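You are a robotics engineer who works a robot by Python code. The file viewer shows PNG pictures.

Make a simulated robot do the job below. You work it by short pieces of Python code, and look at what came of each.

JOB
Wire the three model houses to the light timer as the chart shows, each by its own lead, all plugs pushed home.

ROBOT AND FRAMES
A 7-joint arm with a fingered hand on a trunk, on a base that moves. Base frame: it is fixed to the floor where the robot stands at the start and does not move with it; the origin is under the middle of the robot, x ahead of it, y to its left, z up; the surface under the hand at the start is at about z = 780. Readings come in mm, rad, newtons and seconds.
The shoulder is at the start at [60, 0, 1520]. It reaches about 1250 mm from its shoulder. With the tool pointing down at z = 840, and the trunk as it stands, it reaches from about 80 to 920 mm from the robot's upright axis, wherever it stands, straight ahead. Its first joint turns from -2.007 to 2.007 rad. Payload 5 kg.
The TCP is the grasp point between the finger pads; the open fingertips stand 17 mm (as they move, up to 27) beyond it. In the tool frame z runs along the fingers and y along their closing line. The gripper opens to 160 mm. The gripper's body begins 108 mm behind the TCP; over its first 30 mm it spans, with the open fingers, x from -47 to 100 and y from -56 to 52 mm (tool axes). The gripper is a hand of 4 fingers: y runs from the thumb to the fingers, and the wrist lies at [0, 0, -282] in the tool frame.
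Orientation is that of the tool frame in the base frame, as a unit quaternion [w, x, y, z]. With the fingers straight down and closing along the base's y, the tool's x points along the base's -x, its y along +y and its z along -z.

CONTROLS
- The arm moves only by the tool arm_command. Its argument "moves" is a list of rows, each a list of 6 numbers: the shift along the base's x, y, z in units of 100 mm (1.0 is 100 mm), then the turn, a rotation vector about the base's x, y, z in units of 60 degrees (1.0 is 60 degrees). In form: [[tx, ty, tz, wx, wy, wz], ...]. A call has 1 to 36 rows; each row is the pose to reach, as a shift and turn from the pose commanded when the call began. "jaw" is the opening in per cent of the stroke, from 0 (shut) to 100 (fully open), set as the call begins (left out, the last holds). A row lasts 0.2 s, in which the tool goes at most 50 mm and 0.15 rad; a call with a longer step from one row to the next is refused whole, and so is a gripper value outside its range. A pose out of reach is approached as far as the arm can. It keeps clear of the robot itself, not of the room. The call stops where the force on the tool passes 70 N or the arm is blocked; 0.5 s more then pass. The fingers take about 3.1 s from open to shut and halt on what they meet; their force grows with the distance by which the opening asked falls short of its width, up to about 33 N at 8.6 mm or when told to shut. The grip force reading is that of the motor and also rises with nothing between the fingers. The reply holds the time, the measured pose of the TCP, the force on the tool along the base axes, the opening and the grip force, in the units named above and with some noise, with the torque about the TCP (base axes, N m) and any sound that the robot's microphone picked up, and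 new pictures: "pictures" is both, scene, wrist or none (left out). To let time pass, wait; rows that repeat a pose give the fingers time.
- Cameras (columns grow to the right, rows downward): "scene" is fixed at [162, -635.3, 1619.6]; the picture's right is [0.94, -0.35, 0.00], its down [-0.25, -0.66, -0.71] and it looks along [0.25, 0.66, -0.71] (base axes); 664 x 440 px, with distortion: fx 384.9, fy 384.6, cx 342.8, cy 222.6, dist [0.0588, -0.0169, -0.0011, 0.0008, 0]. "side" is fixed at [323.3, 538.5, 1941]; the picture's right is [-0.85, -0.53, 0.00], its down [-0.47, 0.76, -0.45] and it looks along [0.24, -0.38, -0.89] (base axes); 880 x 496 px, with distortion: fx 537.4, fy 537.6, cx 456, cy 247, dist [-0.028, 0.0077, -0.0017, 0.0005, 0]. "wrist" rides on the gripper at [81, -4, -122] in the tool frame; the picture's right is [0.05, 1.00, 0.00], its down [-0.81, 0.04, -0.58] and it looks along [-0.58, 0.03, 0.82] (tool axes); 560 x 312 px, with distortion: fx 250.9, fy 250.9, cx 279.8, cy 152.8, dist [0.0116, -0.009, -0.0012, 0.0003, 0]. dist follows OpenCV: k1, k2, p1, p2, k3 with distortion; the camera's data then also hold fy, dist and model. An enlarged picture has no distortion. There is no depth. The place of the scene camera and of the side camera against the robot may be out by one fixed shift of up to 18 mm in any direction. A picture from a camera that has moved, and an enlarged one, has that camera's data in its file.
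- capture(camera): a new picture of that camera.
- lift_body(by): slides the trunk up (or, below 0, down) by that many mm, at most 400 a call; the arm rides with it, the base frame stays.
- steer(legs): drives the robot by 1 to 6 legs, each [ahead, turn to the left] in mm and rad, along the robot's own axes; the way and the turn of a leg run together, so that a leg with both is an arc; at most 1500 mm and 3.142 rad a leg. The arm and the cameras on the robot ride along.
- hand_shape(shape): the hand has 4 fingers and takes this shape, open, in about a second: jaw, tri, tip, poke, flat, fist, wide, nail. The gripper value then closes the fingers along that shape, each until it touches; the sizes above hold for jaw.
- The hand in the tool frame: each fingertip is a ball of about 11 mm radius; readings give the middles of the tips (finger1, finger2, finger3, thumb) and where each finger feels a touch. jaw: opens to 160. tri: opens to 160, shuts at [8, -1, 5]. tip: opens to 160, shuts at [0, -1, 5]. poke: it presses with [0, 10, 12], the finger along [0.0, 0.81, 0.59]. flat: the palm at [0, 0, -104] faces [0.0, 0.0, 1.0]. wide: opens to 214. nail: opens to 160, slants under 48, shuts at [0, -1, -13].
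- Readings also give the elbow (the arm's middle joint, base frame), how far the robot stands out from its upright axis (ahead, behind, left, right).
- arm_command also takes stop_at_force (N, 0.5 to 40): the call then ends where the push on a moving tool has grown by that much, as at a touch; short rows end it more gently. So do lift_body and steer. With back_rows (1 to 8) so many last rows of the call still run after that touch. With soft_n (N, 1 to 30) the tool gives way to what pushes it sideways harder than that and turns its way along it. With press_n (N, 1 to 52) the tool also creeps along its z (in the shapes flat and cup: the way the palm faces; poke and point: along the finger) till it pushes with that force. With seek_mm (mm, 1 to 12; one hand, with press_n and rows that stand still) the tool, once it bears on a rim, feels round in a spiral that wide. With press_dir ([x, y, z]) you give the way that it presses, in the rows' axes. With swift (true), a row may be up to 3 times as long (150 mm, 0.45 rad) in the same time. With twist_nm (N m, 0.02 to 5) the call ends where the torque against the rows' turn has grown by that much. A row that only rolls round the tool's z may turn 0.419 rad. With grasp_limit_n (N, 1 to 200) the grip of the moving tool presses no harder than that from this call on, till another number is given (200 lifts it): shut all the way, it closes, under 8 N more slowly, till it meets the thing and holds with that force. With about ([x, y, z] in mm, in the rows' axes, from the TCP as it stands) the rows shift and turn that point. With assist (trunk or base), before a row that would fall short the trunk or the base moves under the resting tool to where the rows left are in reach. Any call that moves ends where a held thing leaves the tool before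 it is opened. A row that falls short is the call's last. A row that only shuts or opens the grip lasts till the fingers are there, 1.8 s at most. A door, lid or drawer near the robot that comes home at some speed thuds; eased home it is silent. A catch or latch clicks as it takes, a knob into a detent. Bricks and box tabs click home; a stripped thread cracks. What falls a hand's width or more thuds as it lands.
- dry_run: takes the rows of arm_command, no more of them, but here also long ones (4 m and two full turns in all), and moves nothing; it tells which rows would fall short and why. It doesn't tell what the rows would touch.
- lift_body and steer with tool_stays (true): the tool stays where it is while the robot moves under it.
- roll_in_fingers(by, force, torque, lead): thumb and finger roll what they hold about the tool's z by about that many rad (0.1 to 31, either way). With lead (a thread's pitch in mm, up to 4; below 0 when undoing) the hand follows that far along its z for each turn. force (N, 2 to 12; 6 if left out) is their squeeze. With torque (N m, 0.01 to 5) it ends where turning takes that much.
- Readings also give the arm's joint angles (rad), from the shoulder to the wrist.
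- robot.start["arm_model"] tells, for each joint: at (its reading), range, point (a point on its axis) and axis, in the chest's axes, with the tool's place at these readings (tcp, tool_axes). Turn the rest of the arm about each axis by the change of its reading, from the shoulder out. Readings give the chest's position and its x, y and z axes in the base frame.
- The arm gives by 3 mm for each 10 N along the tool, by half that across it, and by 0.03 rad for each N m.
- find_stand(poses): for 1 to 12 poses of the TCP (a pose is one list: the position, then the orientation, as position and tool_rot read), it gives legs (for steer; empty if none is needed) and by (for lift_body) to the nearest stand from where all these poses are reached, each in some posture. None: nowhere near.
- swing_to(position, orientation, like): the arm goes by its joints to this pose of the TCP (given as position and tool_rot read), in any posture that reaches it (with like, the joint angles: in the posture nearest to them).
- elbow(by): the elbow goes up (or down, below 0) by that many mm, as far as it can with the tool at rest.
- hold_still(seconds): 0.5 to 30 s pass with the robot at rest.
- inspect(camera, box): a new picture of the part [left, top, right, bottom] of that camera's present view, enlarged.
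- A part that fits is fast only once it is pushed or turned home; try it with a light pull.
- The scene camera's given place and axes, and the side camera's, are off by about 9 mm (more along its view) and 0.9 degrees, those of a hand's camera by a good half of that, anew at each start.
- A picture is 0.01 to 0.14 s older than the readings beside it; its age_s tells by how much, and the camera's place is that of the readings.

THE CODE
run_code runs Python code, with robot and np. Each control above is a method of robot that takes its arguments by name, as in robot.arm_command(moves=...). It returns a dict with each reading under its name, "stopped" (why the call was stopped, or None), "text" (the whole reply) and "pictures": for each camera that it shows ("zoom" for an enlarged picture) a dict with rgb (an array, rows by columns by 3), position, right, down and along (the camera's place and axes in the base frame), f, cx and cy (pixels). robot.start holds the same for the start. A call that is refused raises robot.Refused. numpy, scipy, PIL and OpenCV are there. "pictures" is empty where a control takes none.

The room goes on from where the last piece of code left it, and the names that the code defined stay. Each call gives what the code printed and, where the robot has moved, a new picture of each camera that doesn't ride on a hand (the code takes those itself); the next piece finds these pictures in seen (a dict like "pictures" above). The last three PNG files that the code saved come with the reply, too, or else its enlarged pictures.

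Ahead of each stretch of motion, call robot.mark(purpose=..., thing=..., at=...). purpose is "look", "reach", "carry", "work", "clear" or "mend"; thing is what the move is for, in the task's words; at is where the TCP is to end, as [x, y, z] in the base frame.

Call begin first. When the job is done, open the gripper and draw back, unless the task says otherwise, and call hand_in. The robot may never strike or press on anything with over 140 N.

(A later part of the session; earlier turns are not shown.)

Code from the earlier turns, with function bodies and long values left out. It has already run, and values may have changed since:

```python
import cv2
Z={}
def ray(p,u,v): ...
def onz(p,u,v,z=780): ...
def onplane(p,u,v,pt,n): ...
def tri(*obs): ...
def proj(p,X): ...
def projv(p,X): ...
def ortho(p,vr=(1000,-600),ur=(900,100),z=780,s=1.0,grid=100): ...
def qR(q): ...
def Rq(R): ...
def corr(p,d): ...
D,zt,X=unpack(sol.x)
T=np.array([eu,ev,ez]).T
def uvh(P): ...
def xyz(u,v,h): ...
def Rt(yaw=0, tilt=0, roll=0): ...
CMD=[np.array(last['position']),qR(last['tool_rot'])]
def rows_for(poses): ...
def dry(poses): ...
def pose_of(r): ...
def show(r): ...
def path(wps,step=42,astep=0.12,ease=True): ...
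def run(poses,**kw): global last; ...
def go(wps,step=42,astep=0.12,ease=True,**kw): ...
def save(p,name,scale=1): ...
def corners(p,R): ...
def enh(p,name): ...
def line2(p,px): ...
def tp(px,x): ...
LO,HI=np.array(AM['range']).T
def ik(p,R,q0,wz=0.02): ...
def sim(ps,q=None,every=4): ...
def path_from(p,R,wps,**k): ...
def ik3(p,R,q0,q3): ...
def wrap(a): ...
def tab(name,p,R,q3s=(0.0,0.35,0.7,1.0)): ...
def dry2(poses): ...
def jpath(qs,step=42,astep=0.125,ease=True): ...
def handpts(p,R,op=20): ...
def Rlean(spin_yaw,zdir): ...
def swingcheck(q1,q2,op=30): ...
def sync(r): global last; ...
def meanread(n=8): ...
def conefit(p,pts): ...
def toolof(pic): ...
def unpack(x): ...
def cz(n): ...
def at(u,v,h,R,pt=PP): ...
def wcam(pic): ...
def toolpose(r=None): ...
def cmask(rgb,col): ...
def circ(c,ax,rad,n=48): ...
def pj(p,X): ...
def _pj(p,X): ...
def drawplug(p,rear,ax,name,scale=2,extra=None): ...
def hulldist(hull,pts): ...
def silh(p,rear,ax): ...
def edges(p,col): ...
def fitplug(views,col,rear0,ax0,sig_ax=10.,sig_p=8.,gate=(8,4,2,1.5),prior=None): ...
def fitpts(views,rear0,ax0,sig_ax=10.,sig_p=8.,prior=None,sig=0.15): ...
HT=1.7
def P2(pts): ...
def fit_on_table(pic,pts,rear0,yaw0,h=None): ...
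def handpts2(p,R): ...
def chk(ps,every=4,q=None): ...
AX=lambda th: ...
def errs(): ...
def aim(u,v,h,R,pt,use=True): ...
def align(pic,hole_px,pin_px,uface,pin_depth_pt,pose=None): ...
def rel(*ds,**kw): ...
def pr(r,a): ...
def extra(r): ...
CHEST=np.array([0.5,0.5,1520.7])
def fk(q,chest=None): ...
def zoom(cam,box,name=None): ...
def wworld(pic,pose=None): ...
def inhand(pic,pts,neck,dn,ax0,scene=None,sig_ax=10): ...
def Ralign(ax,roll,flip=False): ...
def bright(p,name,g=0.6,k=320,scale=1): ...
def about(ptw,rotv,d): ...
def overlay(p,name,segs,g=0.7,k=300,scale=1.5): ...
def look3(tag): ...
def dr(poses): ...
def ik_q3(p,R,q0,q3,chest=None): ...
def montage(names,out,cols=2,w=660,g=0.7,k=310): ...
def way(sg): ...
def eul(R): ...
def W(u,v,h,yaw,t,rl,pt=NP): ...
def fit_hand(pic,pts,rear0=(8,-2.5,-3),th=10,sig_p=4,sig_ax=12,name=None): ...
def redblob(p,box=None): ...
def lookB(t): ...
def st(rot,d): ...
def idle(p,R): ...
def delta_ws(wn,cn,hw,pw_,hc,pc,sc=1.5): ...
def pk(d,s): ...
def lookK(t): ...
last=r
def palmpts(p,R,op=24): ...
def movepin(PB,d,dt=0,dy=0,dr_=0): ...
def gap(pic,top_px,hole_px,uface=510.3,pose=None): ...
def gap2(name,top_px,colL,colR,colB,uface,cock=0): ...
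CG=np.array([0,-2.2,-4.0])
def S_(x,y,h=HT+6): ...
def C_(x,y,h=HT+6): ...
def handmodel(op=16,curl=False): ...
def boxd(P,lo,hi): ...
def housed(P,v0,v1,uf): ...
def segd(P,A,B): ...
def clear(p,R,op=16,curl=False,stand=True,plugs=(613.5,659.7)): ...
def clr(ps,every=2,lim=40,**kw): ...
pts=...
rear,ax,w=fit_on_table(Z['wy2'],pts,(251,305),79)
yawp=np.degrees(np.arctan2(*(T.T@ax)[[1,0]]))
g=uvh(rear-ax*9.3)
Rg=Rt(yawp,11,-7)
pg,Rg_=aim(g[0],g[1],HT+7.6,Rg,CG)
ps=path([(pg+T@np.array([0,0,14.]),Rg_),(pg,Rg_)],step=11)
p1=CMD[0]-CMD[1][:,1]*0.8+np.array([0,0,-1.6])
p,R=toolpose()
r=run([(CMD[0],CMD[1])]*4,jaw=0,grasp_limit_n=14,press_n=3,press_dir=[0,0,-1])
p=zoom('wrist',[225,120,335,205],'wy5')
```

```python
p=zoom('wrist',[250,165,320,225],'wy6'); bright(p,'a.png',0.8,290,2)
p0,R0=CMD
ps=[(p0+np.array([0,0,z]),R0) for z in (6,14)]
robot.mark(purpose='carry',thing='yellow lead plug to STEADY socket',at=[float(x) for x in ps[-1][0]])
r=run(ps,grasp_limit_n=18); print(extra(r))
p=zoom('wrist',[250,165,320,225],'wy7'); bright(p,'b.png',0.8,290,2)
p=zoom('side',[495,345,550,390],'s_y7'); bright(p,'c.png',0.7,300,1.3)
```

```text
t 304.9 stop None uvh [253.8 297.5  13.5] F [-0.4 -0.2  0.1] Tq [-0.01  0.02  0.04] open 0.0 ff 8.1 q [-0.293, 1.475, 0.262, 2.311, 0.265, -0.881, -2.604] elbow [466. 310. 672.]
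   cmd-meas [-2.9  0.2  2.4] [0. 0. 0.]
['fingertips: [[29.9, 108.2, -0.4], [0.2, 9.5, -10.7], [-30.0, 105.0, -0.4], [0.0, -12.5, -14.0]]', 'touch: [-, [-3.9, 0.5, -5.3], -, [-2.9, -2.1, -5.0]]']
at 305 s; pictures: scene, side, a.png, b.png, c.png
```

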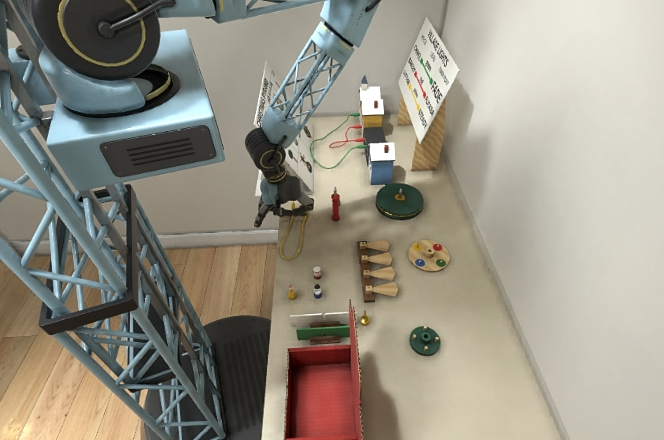

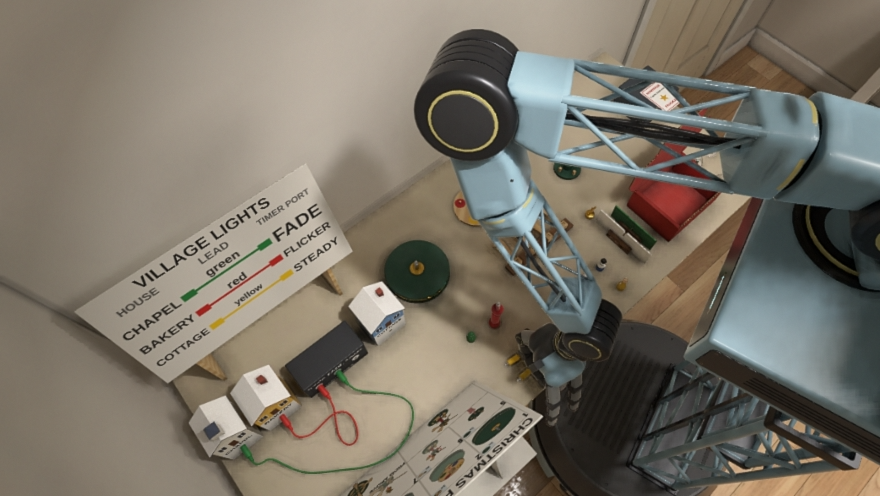

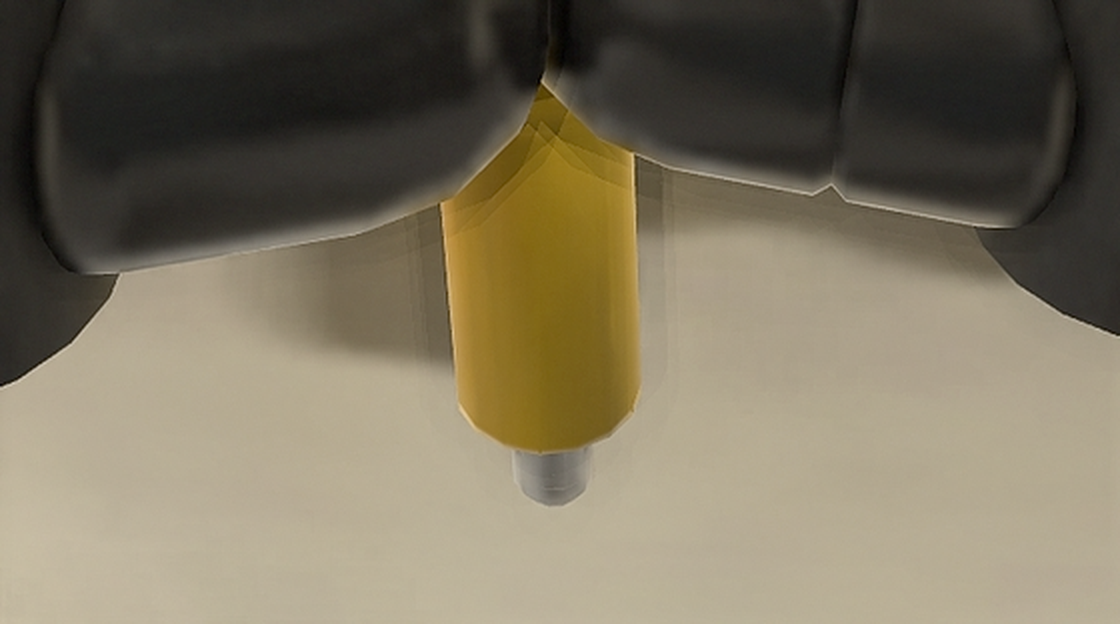

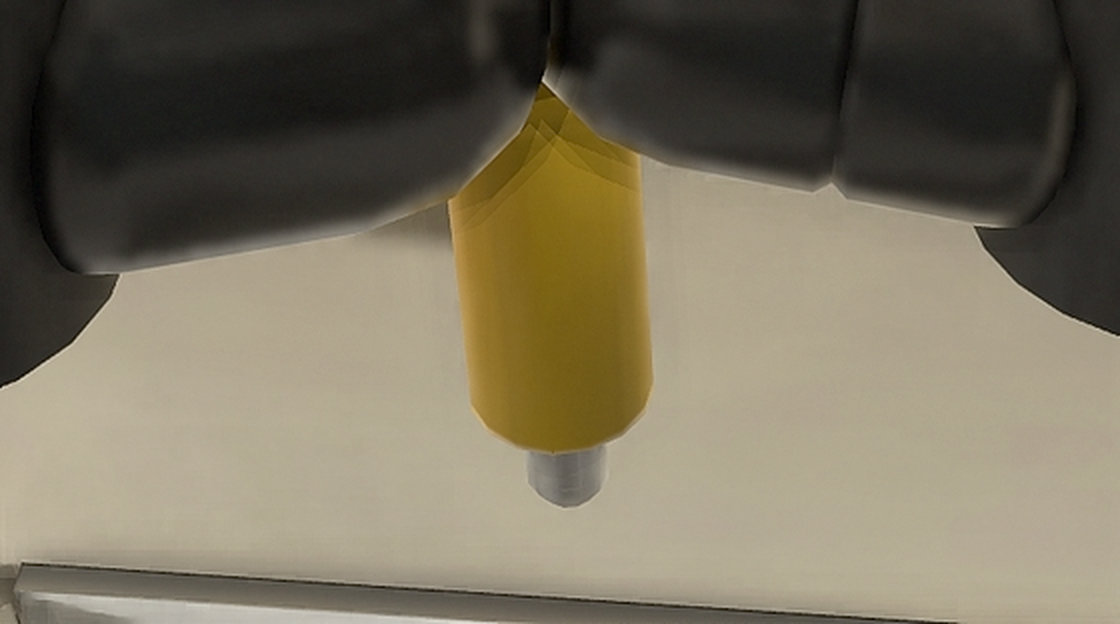

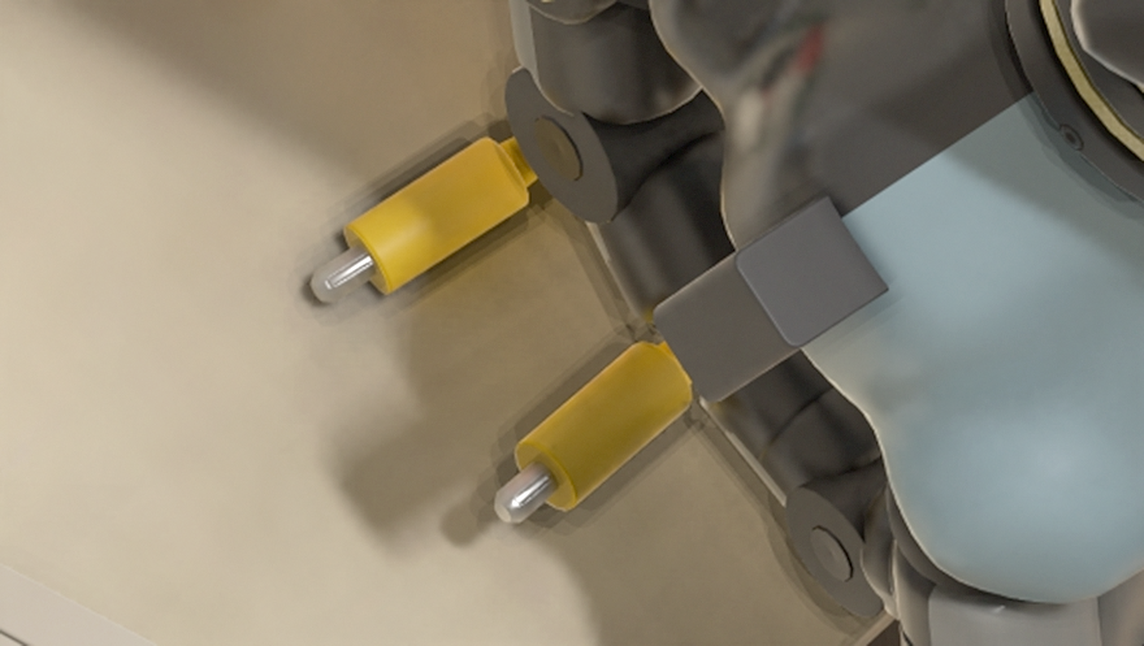

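```python
p,R=toolpose(); w=wworld(Z['wy7']); s=cz('s_y7')
pts=[(449,205),(458,290),(471,400),(487,429),(520,447),(555,453),(590,447),(625,430),(653,385),(647,280),(640,160)]
re_,ax_=fit_hand(Z['wy7'],pts,rear0=(-12,-1.5,0),th=-2,sig_p=2,name='a.png')
Pn,res=tri((w,*P2((568,468))),(s,513/1.3,505/1.3)); print('pin ball',(R.T@(Pn-p)).round(1),res)
# side-camera offset from the twin plug (on the table)
print('twin pin by side',uvh(onz(s,327/1.3,286/1.3,zt+HT+6)).round(1))
def toolray(pic,px,pose):
    o,d=ray(pic,*px); p,R=pose; return R.T@(o-p),R.T@d
for nm,px in (('pin',(513,505)),('front',(545,477)),('rear',(664,372))):
    o,d=toolray(s,(px[0]/1.3,px[1]/1.3),(p,R)); print(nm,[(o+d*(z-o[2])/d[2]).round(1).tolist() for z in (-8,-4,0)])
for px in ((655,310),(738,262),(830,198)):
    o,d=toolray(s,(px[0]/1.3,px[1]/1.3),(p,R)); print('box',px,[(o+d*(z-o[2])/d[2]).round(0).tolist() for z in (-160,-140,-120,-100)])
c=cz('c_g80')
for px in ((715,80),(697,25),(595,38),(625,93)):
    o,d=toolray(c,(px[0]/1.5,px[1]/1.5),Z['wg80']['pose']); print('boxc',px,[(o+d*(y-o[1])/d[1]).round(0).tolist() for y in (-14,-7,0,7,14)])
```

```text
rear [-14.   -0.1  -1.1] theta -4.3 skew 6.8 z at x=-3 -0.3 tip [-49.6   4.2  -3.8] res 0.5
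pin ball [-43.3   4.5  -6.7] [0.9633698327093526, 0.9633698327092919]
twin pin by side [295.5 333.5   7.7]
pin [[-43.8, 5.5, -8.0], [-42.1, 5.5, -4.0], [-40.4, 5.5, 0.0]]
front [[-37.1, 4.6, -8.0], [-35.4, 4.7, -4.0], [-33.7, 4.7, 0.0]]
rear [[-11.8, 1.4, -8.0], [-10.0, 1.4, -4.0], [-8.2, 1.5, 0.0]]
box (655, 310) [[-77.0, -6.0, -160.0], [-68.0, -6.0, -140.0], [-59.0, -6.0, -120.0], [-50.0, -6.0, -100.0]]
box (738, 262) [[-63.0, -5.0, -160.0], [-54.0, -6.0, -140.0], [-45.0, -6.0, -120.0], [-35.0, -6.0, -100.0]]
box (830, 198) [[-47.0, -6.0, -160.0], [-38.0, -6.0, -140.0], [-28.0, -6.0, -120.0], [-18.0, -6.0, -100.0]]
boxc (715, 80) [[-65.0, -14.0, -144.0], [-63.0, -7.0, -122.0], [-62.0, 0.0, -100.0], [-60.0, 7.0, -79.0], [-59.0, 14.0, -57.0]]
boxc (697, 25) [[-65.0, -14.0, -172.0], [-63.0, -7.0, -151.0], [-62.0, 0.0, -129.0], [-60.0, 7.0, -108.0], [-58.0, 14.0, -87.0]]
boxc (595, 38) [[-49.0, -14.0, -171.0], [-47.0, -7.0, -150.0], [-45.0, 0.0, -128.0], [-43.0, 7.0, -107.0], [-41.0, 14.0, -86.0]]
boxc (625, 93) [[-51.0, -14.0, -142.0], [-49.0, -7.0, -120.0], [-47.0, 0.0, -99.0], [-45.0, 7.0, -77.0], [-43.0, 14.0, -55.0]]
at 305 s; pictures: a.png
```

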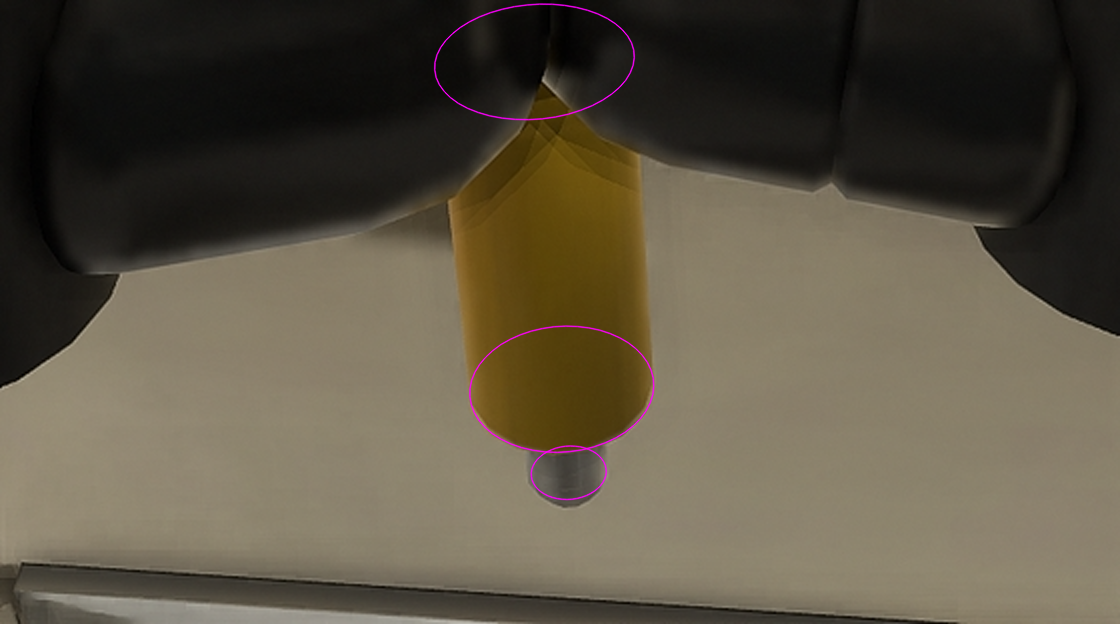

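```python
_hm=handmodel
def handmodel(op=16,curl=False):
    M=_hm(op,curl); return np.vstack([M,[(-56,0,z,8) for z in (-129,-136,-143)]])
wps=[W(260,304,120,80,11,-5),W(288,323,260,64,11,-1),W(310,328,375,38,11,3),W(336,347,438,20,11,6),W(408,404,450,6,11,9),W(478,455,445,0,11,10)]
ps=path(wps,step=30,astep=0.1)
print(len(ps)); q=chk(ps,every=2); clr(ps,lim=45,op=0,curl=True); print(dr(ps))
CM_=[CMD[0].copy(),CMD[1].copy()]; CMD[:]=list(ps[-1])
w2=[W(460,456,400,0,11,10),W(380,458,365,0,11,11),W(305,460,300,0,11,12),W(350,515,150,0,10,25),W(445,567,42,-3,8,36)]
ps2=path(w2,step=30,astep=0.1); CMD[:]=CM_
chk(ps2,every=2,q=q); clr(ps2,lim=45,op=0,curl=True)
```

```text
24
0 [251. 298.  31.] [-0.29  1.43  0.27  2.35  0.28 -0.88 -2.6 ] 0.0 u 122.0 326.0 elb [467. 307. 687.]
2 [256. 302.  89.] [-0.27  1.3   0.3   2.44  0.31 -0.82 -2.6 ] 0.0 u 126.0 331.0 elb [466. 295. 754.]
4 [263. 308. 146.] [-0.24  1.15  0.35  2.51  0.37 -0.74 -2.57] 0.0 u 132.0 338.0 elb [456. 274. 827.]
6 [275. 317. 203.] [-0.21  0.99  0.4   2.56  0.48 -0.62 -2.52] 0.0 u 143.0 348.0 elb [433. 247. 901.]
8 [287. 324. 260.] [-0.21  0.8   0.4   2.57  0.6  -0.44 -2.48] 0.5 u 156.0 357.0 elb [387. 224. 977.]
10 [297. 327. 311.] [-0.28  0.63  0.34  2.57  0.72 -0.26 -2.36] 1.2 u 171.0 357.0 elb [ 323.  210. 1040.]
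12 [306. 329. 359.] [-0.44  0.46  0.16  2.57  0.82 -0.08 -2.23] 1.1 u 191.0 363.0 elb [ 246.  200. 1087.]
14 [319. 335. 404.] [-0.71  0.34 -0.14  2.57  0.84  0.07 -2.04] 0.4 u 207.0 371.0 elb [ 172.  189. 1117.]
16 [338. 350. 436.] [-0.98  0.29 -0.44  2.52  0.75  0.18 -1.76] 0.0 u 219.0 382.0 elb [ 127.  189. 1126.]
18 [382. 386. 446.] [-1.04  0.36 -0.54  2.41  0.75  0.25 -1.61] 0.0 u 260.0 418.0 elb [ 127.  217. 1114.]
20 [429. 421. 447.] [-1.04  0.44 -0.58  2.28  0.77  0.32 -1.51] 0.0 u 304.0 459.0 elb [ 137.  252. 1096.]
22 [470. 451. 444.] [-1.02  0.52 -0.6   2.16  0.78  0.37 -1.45] 0.0 u 345.0 508.0 elb [ 151.  283. 1075.]
23 [479. 457. 442.] [-1.01  0.54 -0.6   2.14  0.79  0.38 -1.44] 0.0 u 354.0 518.0 elb [ 154.  289. 1070.]
0 [251. 298.  31.] {'table': 28.0, 'column': 41.0}
2 [256. 302.  89.] {'column': 40.0}
4 [263. 308. 146.] {}
6 [275. 317. 203.] {'stand': 14.0}
8 [287. 324. 260.] {'stand': 32.0}
10 [297. 327. 311.] {}
12 [306. 329. 359.] {}
14 [319. 335. 404.] {}
16 [338. 350. 436.] {}
18 [382. 386. 446.] {}
20 [429. 421. 447.] {}
22 [470. 451. 444.] {}
23 [479. 457. 442.] {}
would fall short: row 10, 11, 12, 13, 14, 15 (row 10: joint 4 at its end (1 is at the shoulder); short by 28.0 mm and 0.105 rad; another posture of the arm reaches the last pose; with assist the robot looks for a place from which the rows are in reach)
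fingertips at the last pose, as now bent (base frame): [[597.0, 403.0, 1234.0], [594.0, 301.0, 1233.0], [652.0, 383.0, 1245.0], [587.0, 281.0, 1232.0]]
0 [475. 457. 428.] [-0.99  0.55 -0.56  2.15  0.82  0.35 -1.47] 0.0 u 350.0 515.0 elb [ 162.  294. 1065.]
2 [438. 459. 384.] [-0.91  0.58 -0.39  2.21  0.94  0.21 -1.55] 0.0 u 313.0 478.0 elb [ 181.  298. 1057.]
4 [382. 460. 363.] [-0.83  0.56 -0.2   2.3   1.01  0.06 -1.58] 0.0 u 257.0 421.0 elb [ 192.  288. 1061.]
6 [331. 458. 331.] [-0.66  0.6   0.1   2.36  0.94 -0.15 -1.47] 0.0 u 206.0 370.0 elb [ 237.  282. 1047.]
8 [305. 467. 282.] [-0.52  0.74  0.3   2.37  0.77 -0.35 -1.31] 0.0 u 181.0 345.0 elb [299. 298. 999.]
10 [317. 487. 226.] [-0.39  0.92  0.4   2.31  0.57 -0.5  -1.22] 0.0 u 193.0 357.0 elb [373. 301. 928.]
12 [338. 508. 173.] [-0.3   1.08  0.44  2.23  0.41 -0.59 -1.19] 0.0 u 215.0 378.0 elb [426. 295. 858.]
14 [365. 528. 123.] [-0.22  1.23  0.46  2.12  0.25 -0.63 -1.17] 0.0 u 242.0 406.0 elb [468. 277. 790.]
16 [401. 549.  80.] [-0.14  1.36  0.48  2.    0.12 -0.62 -1.15] 0.0 u 278.0 444.0 elb [497. 250. 729.]
18 [438. 566.  47.] [-0.08  1.46  0.5   1.87  0.   -0.57 -1.14] 0.0 u 314.0 482.0 elb [515. 223. 680.]
19 [446. 570.  40.] [-0.06  1.47  0.51  1.84 -0.02 -0.56 -1.14] 0.0 u 322.0 491.0 elb [518. 217. 670.]
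0 [475. 457. 428.] {}
2 [438. 459. 384.] {}
4 [382. 460. 363.] {}
6 [331. 458. 331.] {}
8 [305. 467. 282.] {}
10 [317. 487. 226.] {}
12 [338. 508. 173.] {'stand': 39.0}
14 [365. 528. 123.] {'stand': 35.0}
16 [401. 549.  80.] {'stand': 41.0}
18 [438. 566.  47.] {'table': 23.0, 'timer': 34.0, 'cottage': 29.0, 'plug613': 42.0}
19 [446. 570.  40.] {'table': 16.0, 'timer': 24.0, 'cottage': 20.0, 'plug613': 35.0, 'plug659': 44.0}
at 305 s; pictures: scene, side
```

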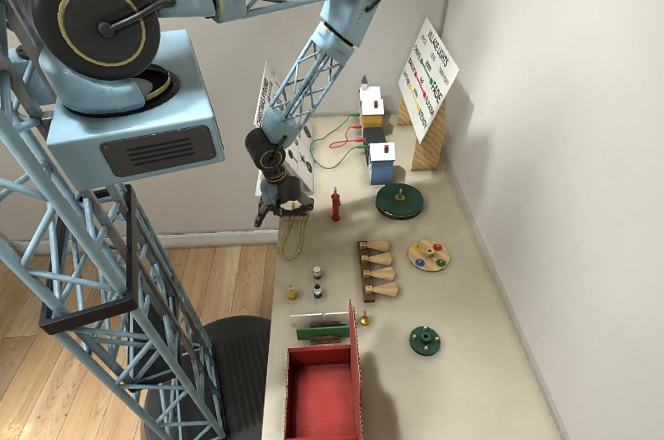

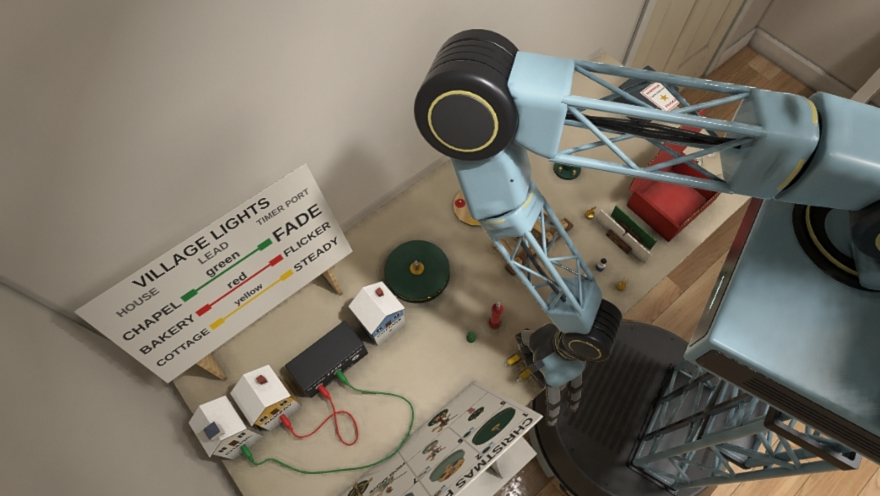

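```python
print(LO.round(2),HI.round(2))
def trial(wps,w2,every=3):
    ps=path(wps,step=30,astep=0.1); q=chk(ps,every=every); clr(ps,every=1,lim=22,op=0,curl=True); print(dr(ps).split('\n')[0])
    CM_=[CMD[0].copy(),CMD[1].copy()]; CMD[:]=list(ps[-1]); ps2=path(w2,step=30,astep=0.1); CMD[:]=CM_
    chk(ps2,every=every,q=q); allp=ps[1::2]+ps2[1::2]+[ps2[-1]]; print(len(allp),dr(allp).split('\n')[0]); return ps,ps2
def clr(ps,every=2,lim=40,**kw):
    for i,(p,R) in enumerate(ps):
        if i%every==0 or i==len(ps)-1:
            d={k:v for k,v in clear(p,R,**kw).items() if v<lim}
            if d: print(i,uvh(p).round(0),d)
wps=[W(262,303,120,81,7,-3),W(302,324,250,70,-2,4),W(322,340,370,45,-8,5),W(345,360,435,26,-6,5),W(412,408,450,8,-2,6),W(478,455,445,0,0,8)]
w2=[W(460,456,400,0,0,8),W(380,458,365,0,0,10),W(305,460,300,0,0,12),W(350,515,150,0,5,25),W(445,567,42,-3,8,36)]
ps,ps2=trial(wps,w2)
```

```text
[-1.95 -0.31 -2.57  0.03 -2.86 -2.01 -3.  ] [1.95 2.71 2.57 2.57 2.86 2.01 3.  ]
0 [251. 298.  30.] [-0.29  1.43  0.27  2.35  0.28 -0.86 -2.61] 0.0 u 122.0 326.0 elb [466. 308. 689.]
3 [261. 304. 116.] [-0.29  1.19  0.3   2.45  0.39 -0.65 -2.63] 0.0 u 130.0 340.0 elb [448. 296. 809.]
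6 [285. 316. 198.] [-0.36  0.91  0.22  2.44  0.59 -0.25 -2.64] 0.0 u 154.0 367.0 elb [383. 286. 933.]
9 [306. 329. 280.] [-0.62  0.69 -0.07  2.4   0.67  0.17 -2.49] 0.0 u 177.0 389.0 elb [ 273.  296. 1018.]
12 [319. 339. 359.] [-0.82  0.55 -0.34  2.35  0.6   0.47 -2.14] 0.0 u 201.0 417.0 elb [ 198.  279. 1064.]
15 [336. 355. 422.] [-0.93  0.44 -0.48  2.33  0.57  0.59 -1.84] 0.0 u 238.0 431.0 elb [ 159.  244. 1096.]
18 [383. 389. 445.] [-0.97  0.45 -0.56  2.24  0.62  0.62 -1.6 ] 0.0 u 291.0 461.0 elb [ 154.  249. 1094.]
21 [452. 439. 446.] [-0.94  0.54 -0.58  2.09  0.7   0.64 -1.46] 0.0 u 354.0 513.0 elb [ 173.  283. 1069.]
23 [478. 457. 442.] [-0.93  0.58 -0.58  2.03  0.72  0.64 -1.42] 0.0 u 378.0 533.0 elb [ 183.  297. 1057.]
6 [285. 316. 198.] {'stand': 21.0}
every row is in reach
0 [475. 457. 428.] [-0.91  0.6  -0.56  2.04  0.75  0.62 -1.45] 0.0 u 375.0 530.0 elb [ 188.  303. 1051.]
3 [409. 459. 374.] [-0.9   0.61 -0.42  2.16  0.91  0.44 -1.54] 0.0 u 309.0 464.0 elb [ 191.  309. 1046.]
6 [330. 458. 331.] [-0.77  0.61 -0.13  2.29  1.17  0.2  -1.75] 0.0 u 230.0 385.0 elb [ 217.  299. 1044.]
9 [309. 477. 253.] [-1.01  0.83 -0.34  2.3   2.14  0.42 -2.58] 0.0 u 205.0 357.0 elb [172. 397. 968.]
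12 [338. 508. 173.] [-1.07  1.07 -0.41  2.2   2.41  0.65 -2.75] 0.0 u 228.0 379.0 elb [167. 462. 866.]
15 [382. 538. 101.] [-1.03  1.27 -0.41  2.05  2.57  0.81 -2.81] 0.0 u 265.0 425.0 elb [192. 489. 771.]
18 [438. 566.  47.] [-0.96  1.41 -0.41  1.87  2.64  0.87 -2.82] 0.0 u 315.0 483.0 elb [229. 488. 700.]
19 [446. 570.  40.] [-0.95  1.43 -0.41  1.84  2.64  0.88 -2.82] 0.0 u 322.0 491.0 elb [234. 487. 692.]
23 every row is in reach
at 305 s; pictures: scene, side
```

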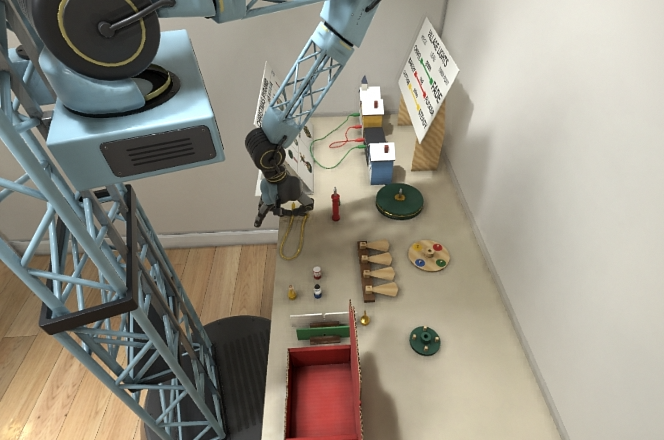

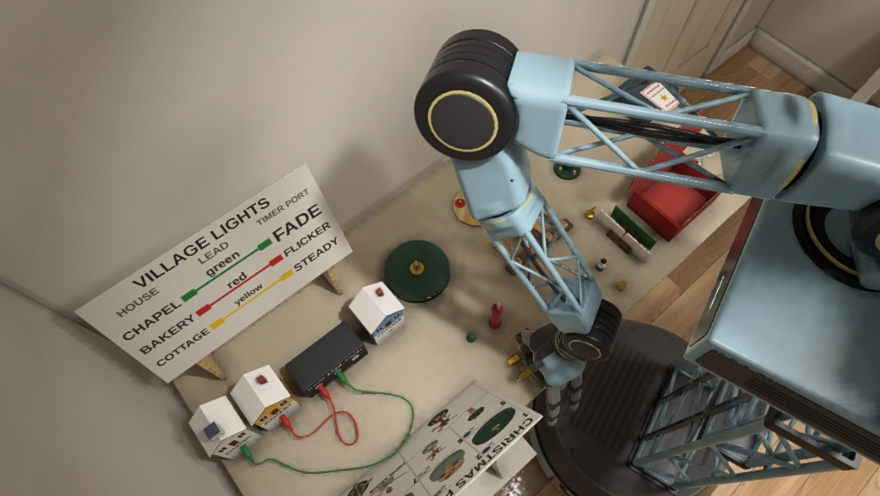

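```python
print(CHEST)
robot.mark(purpose='carry',thing='yellow lead to the timer and cottage',at=[float(x) for x in CMD[0]+np.array([0,0,175])])
z0=last['chest position'][2] if 'chest position' in last else None
r=robot.lift_body(by=175); last=r; show(r); print(extra(r)); print(r['chest position'],z0)
p=zoom('wrist',[250,165,320,225],'wy8'); bright(p,'a.png',0.8,290,1)
p=zoom('scene',[235,150,355,275],'c_y8'); bright(p,'b.png',0.7,300,1.5)
```

```text
[   1.3    0.5 1437.9]
t 308.6 stop the arm was blocked (the scanner: something stands in the trunk's way); the commanded pose is now the measured one uvh [252.7 298.6 152.2] F [-0.  -0.9  1. ] Tq [-0.03  0.01  0.01] open 0.0 ff 7.6 q [-0.29, 1.478, 0.264, 2.307, 0.267, -0.883, -2.611] elbow [468. 308. 808.]
['fingertips: [[29.9, 94.6, 4.6], [0.2, 9.5, -10.7], [-29.7, 95.0, 5.3], [0.0, -12.5, -14.0]]', 'touch: [-, [-3.7, 1.3, -4.7], -, [-3.1, -2.9, -5.0]]', 'stops so far: 1', "stopped: the arm was blocked (the scanner: something stands in the trunk's way); the commanded pose is now the measured one"]
[0.5, -0.4, 1581.1] 1442.8
at 309 s; pictures: scene, side, a.png, b.png
```

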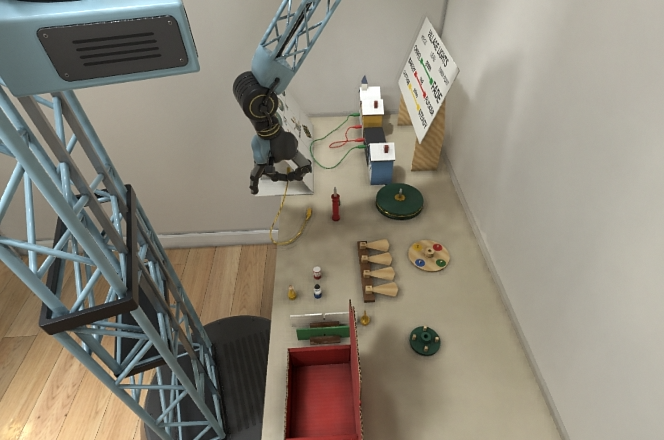

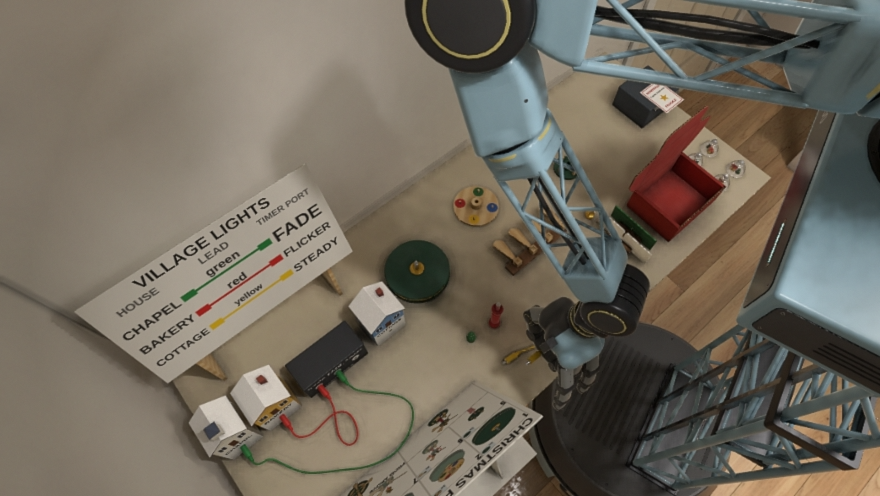

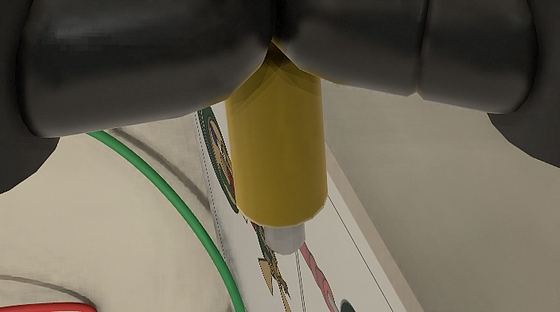

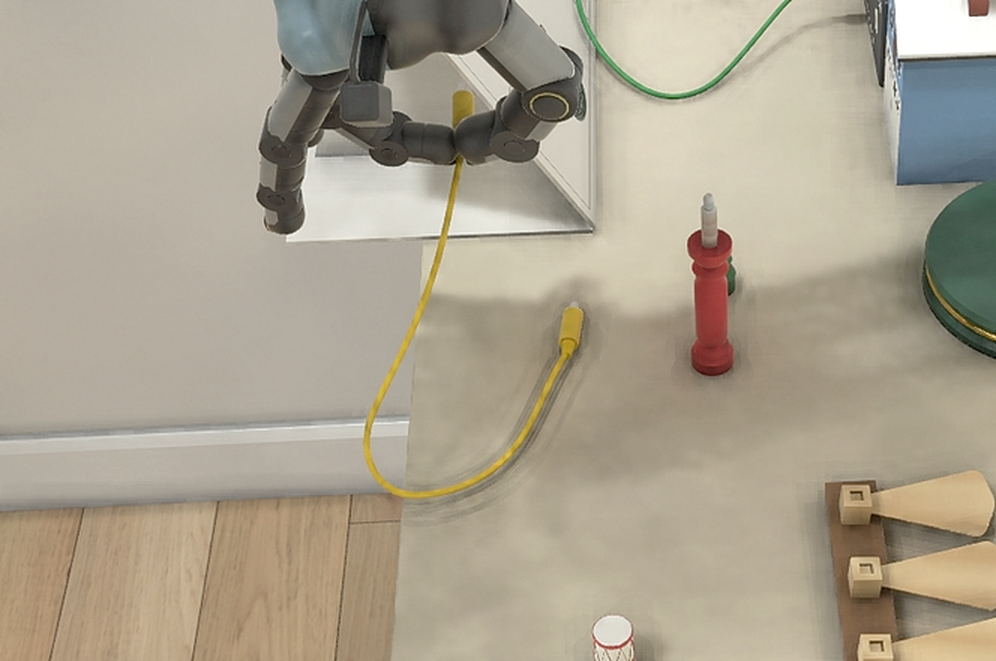

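```python
CMD[:]=list(pose_of(last))
CHEST[2]=1576.2
print(uvh(fk(np.array(last['joint angles']))[0]).round(1))
wps=[W(282,312,250,72,11,-3),W(310,330,370,45,12,3),W(338,350,438,24,15,7),W(408,404,450,7,19,11),W(478,455,445,0,22,13)]
w2=[W(460,456,400,0,20,13),W(380,458,365,0,15,13),W(310,460,300,0,11,14),W(350,505,235,-1,10,22),W(420,550,200,-2,9,28)]
ps,ps2=trial(wps,w2,every=2)
```

```text
[254.1 299.5 146.3]
0 [257. 301. 166.] [-0.27  1.43  0.28  2.34  0.28 -0.86 -2.6 ] 0.0 u 127.0 331.0 elb [471. 301. 825.]
2 [274. 309. 222.] [-0.22  1.29  0.32  2.41  0.34 -0.77 -2.57] 0.0 u 142.0 348.0 elb [477. 276. 895.]
4 [288. 317. 276.] [-0.16  1.16  0.38  2.46  0.42 -0.69 -2.5 ] 0.0 u 156.0 358.0 elb [476. 244. 959.]
6 [299. 324. 326.] [-0.1   1.04  0.45  2.5   0.53 -0.63 -2.4 ] 0.0 u 171.0 361.0 elb [ 466.  212. 1015.]
8 [310. 332. 370.] [-0.05  0.93  0.52  2.53  0.64 -0.56 -2.3 ] 0.0 u 192.0 368.0 elb [ 449.  184. 1065.]
10 [323. 341. 412.] [-0.    0.84  0.59  2.55  0.74 -0.55 -2.18] 0.0 u 211.0 373.0 elb [ 428.  160. 1105.]
12 [341. 354. 437.] [ 0.03  0.79  0.64  2.54  0.83 -0.56 -2.07] 0.0 u 217.0 380.0 elb [ 416.  146. 1125.]
14 [382. 386. 446.] [ 0.03  0.79  0.66  2.46  0.91 -0.58 -1.98] 0.0 u 248.0 406.0 elb [ 416.  148. 1125.]
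16 [429. 421. 447.] [ 0.    0.82  0.65  2.35  0.99 -0.6  -1.95] 0.0 u 283.0 455.0 elb [ 420.  158. 1115.]
18 [471. 451. 444.] [-0.03  0.85  0.63  2.25  1.05 -0.61 -1.95] 0.0 u 312.0 505.0 elb [ 426.  171. 1102.]
19 [479. 457. 443.] [-0.03  0.86  0.63  2.22  1.06 -0.61 -1.96] 0.0 u 318.0 514.0 elb [ 428.  174. 1098.]
every row is in reach
0 [476. 457. 429.] [-0.03  0.89  0.62  2.22  1.03 -0.62 -1.94] 0.0 u 318.0 511.0 elb [ 437.  177. 1086.]
2 [442. 459. 386.] [-0.04  0.98  0.63  2.22  0.96 -0.66 -1.88] 0.0 u 298.0 479.0 elb [ 459.  190. 1045.]
4 [388. 460. 367.] [-0.07  1.04  0.66  2.26  0.94 -0.7  -1.81] 0.0 u 254.0 426.0 elb [ 465.  206. 1023.]
6 [341. 458. 335.] [-0.09  1.13  0.68  2.29  0.86 -0.76 -1.73] 0.0 u 211.0 379.0 elb [478. 222. 982.]
8 [311. 465. 291.] [-0.1   1.25  0.68  2.26  0.76 -0.8  -1.67] 0.0 u 186.0 350.0 elb [492. 235. 924.]
10 [335. 494. 248.] [-0.06  1.36  0.67  2.16  0.61 -0.79 -1.65] 0.0 u 210.0 376.0 elb [512. 219. 868.]
12 [372. 524. 217.] [-0.01  1.44  0.66  2.05  0.5  -0.72 -1.65] 0.0 u 248.0 414.0 elb [524. 200. 829.]
14 [412. 548. 200.] [ 0.02  1.48  0.66  1.94  0.44 -0.64 -1.66] 0.0 u 288.0 455.0 elb [531. 184. 807.]
15 [421. 553. 198.] [ 0.02  1.49  0.67  1.92  0.43 -0.62 -1.66] 0.0 u 297.0 464.0 elb [532. 181. 804.]
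19 every row is in reach
at 309 s; pictures: scene, side
```

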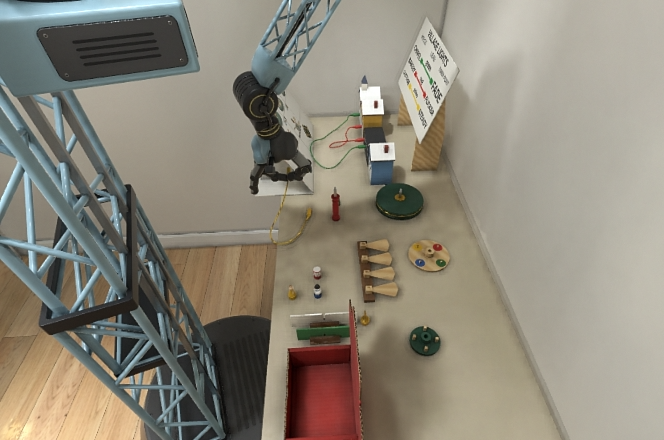

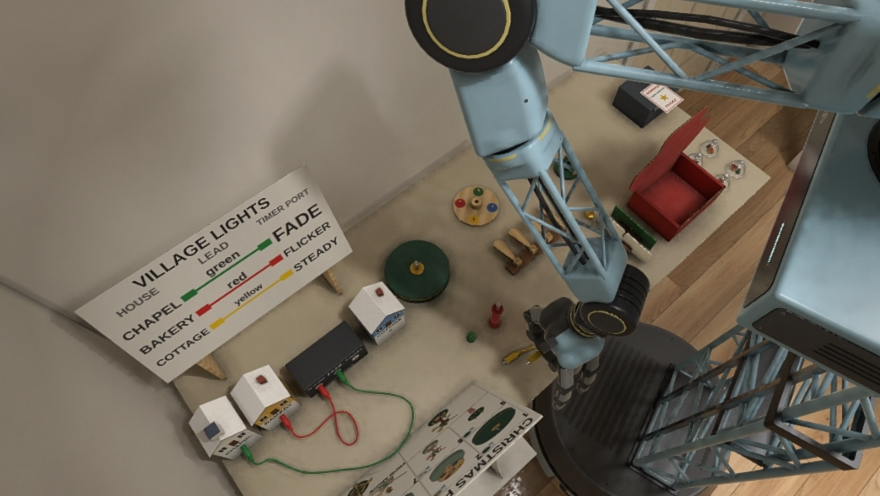

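```python
ps=path(wps,step=26,astep=0.09); print(len(ps)); clr(ps,every=1,lim=30,op=0,curl=True)
robot.mark(purpose='carry',thing='yellow lead to the timer and cottage',at=[float(x) for x in ps[-1][0]])
r=run(ps); print(extra(r))
p=zoom('scene',[300,40,420,200],'c_y9'); bright(p,'a.png',0.7,300,1.5)
p=zoom('side',[330,270,520,420],'s_y9'); bright(p,'b.png',0.7,300,1.3)
p=zoom('wrist',[0,0,560,312],'wy9'); bright(p,'c.png',0.8,290,2)
```

```text
22
3 [279. 312. 238.] {'stand': 26.0}
t 313.6 stop None uvh [478.7 458.2 443.1] F [-0.1  0.3 -0.3] Tq [-0.    0.01  0.01] open 0.0 ff 8.6 q [-0.03, 0.869, 0.628, 2.22, 1.047, -0.621, -1.96] elbow [ 428.  175. 1098.]
   cmd-meas [ 0.4 -1.1 -0.5] [ 0.12 -0.02 -0.33]
['fingertips: [[29.7, 94.5, 5.0], [-0.1, 8.9, -11.2], [-29.6, 94.9, 4.8], [0.0, -12.5, -14.0]]', 'touch: [-, [-3.1, 1.5, -4.7], -, [-1.2, -2.4, -3.7]]', 'stops so far: 1']
at 315 s; pictures: scene, side, a.png, b.png, c.png
```

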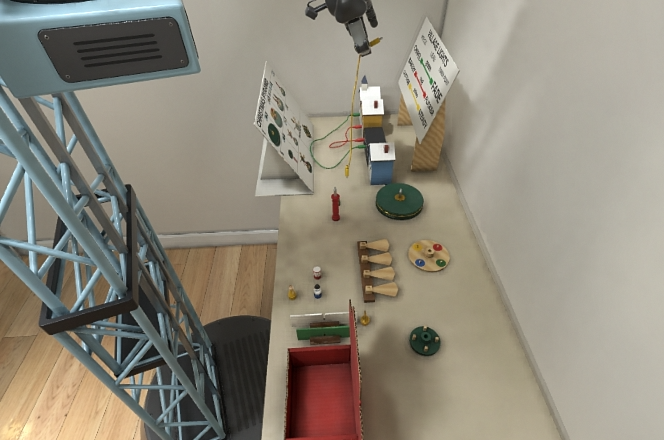

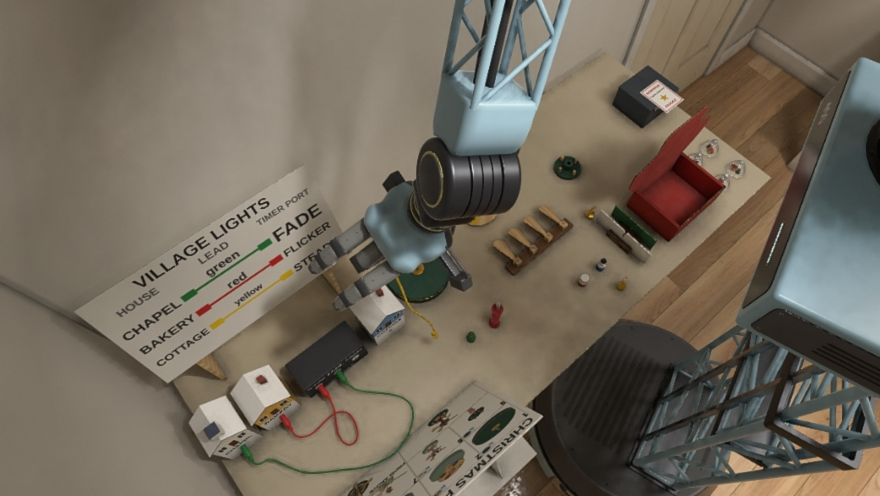

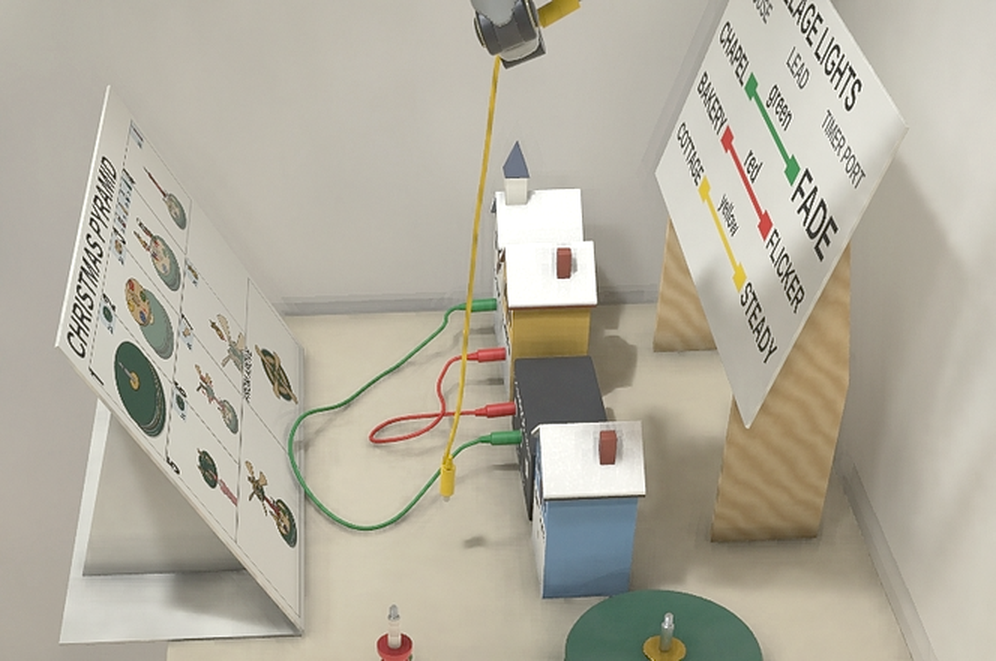

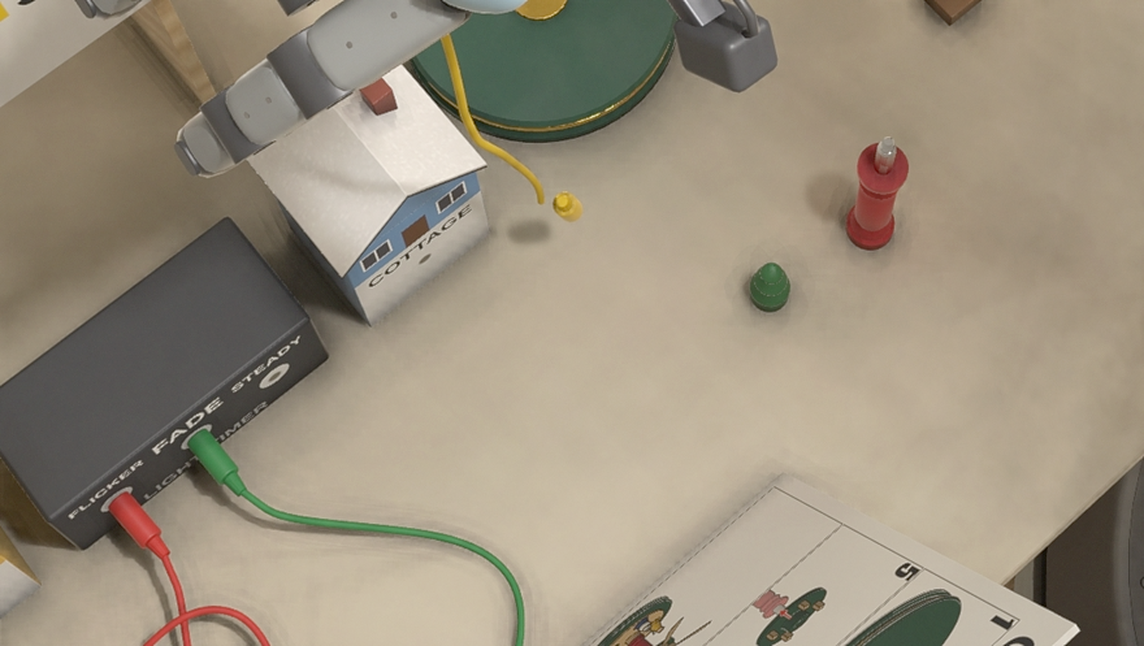

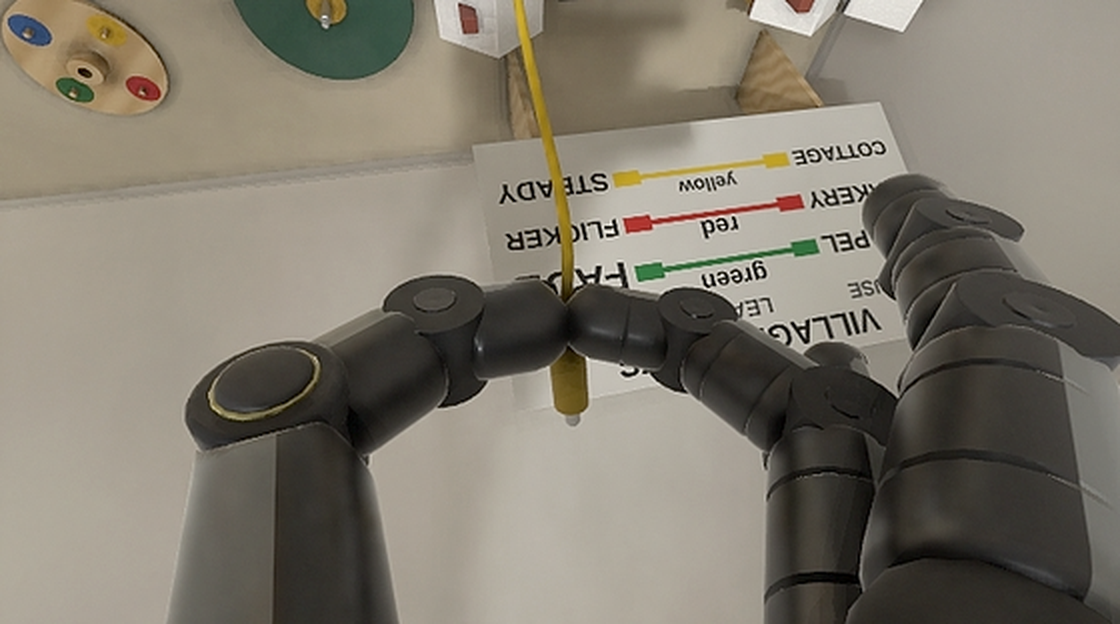

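```python
def yblob(p):
    im=p['rgb'].astype(float); m=((im[...,0]-im[...,2])>70)&((im[...,1]-im[...,2])>55)&(im[...,1]>0.68*im[...,0])&(im[...,2]<0.45*im[...,0])
    m=m.astype(np.uint8); dt=cv2.distanceTransform(m,cv2.DIST_L2,5); k=dt>dt.max()*0.75; ys,xs=np.nonzero(k); return xs.mean(),ys.mean()
for i in range(6):
    zoom('scene',[330,155,364,190],'c_t'); zoom('side',[415,318,455,352],'s_t')
    X,res=tri((cz('c_t'),*yblob(Z['c_t'])),(cz('s_t'),*yblob(Z['s_t']))); print(uvh(X).round(0),np.round(res,1))
bright(Z['c_t'],'a.png',0.7,300,1); bright(Z['s_t'],'b.png',0.7,300,1)
p=zoom('wrist',[250,165,320,225],'wy10'); bright(p,'c.png',0.8,290,2)
```

```text
[458. 421.  78.] [12.6 12.6]
code214:3: RuntimeWarning: Mean of empty slice.
  m=m.astype(np.uint8); dt=cv2.distanceTransform(m,cv2.DIST_L2,5); k=dt>dt.max()*0.75; ys,xs=np.nonzero(k); return xs.mean(),ys.mean()
numpy/_core/_methods.py:144: RuntimeWarning: invalid value encountered in scalar divide
  ret = ret.dtype.type(ret / rcount)
[nan nan nan] [nan nan]
[457. 478.  84.] [6.1 6.1]
[430. 434.  92.] [1.5 1.5]
[469. 432.  71.] [14.3 14.3]
[nan nan nan] [nan nan]
at 322 s; pictures: a.png, b.png, c.png
```

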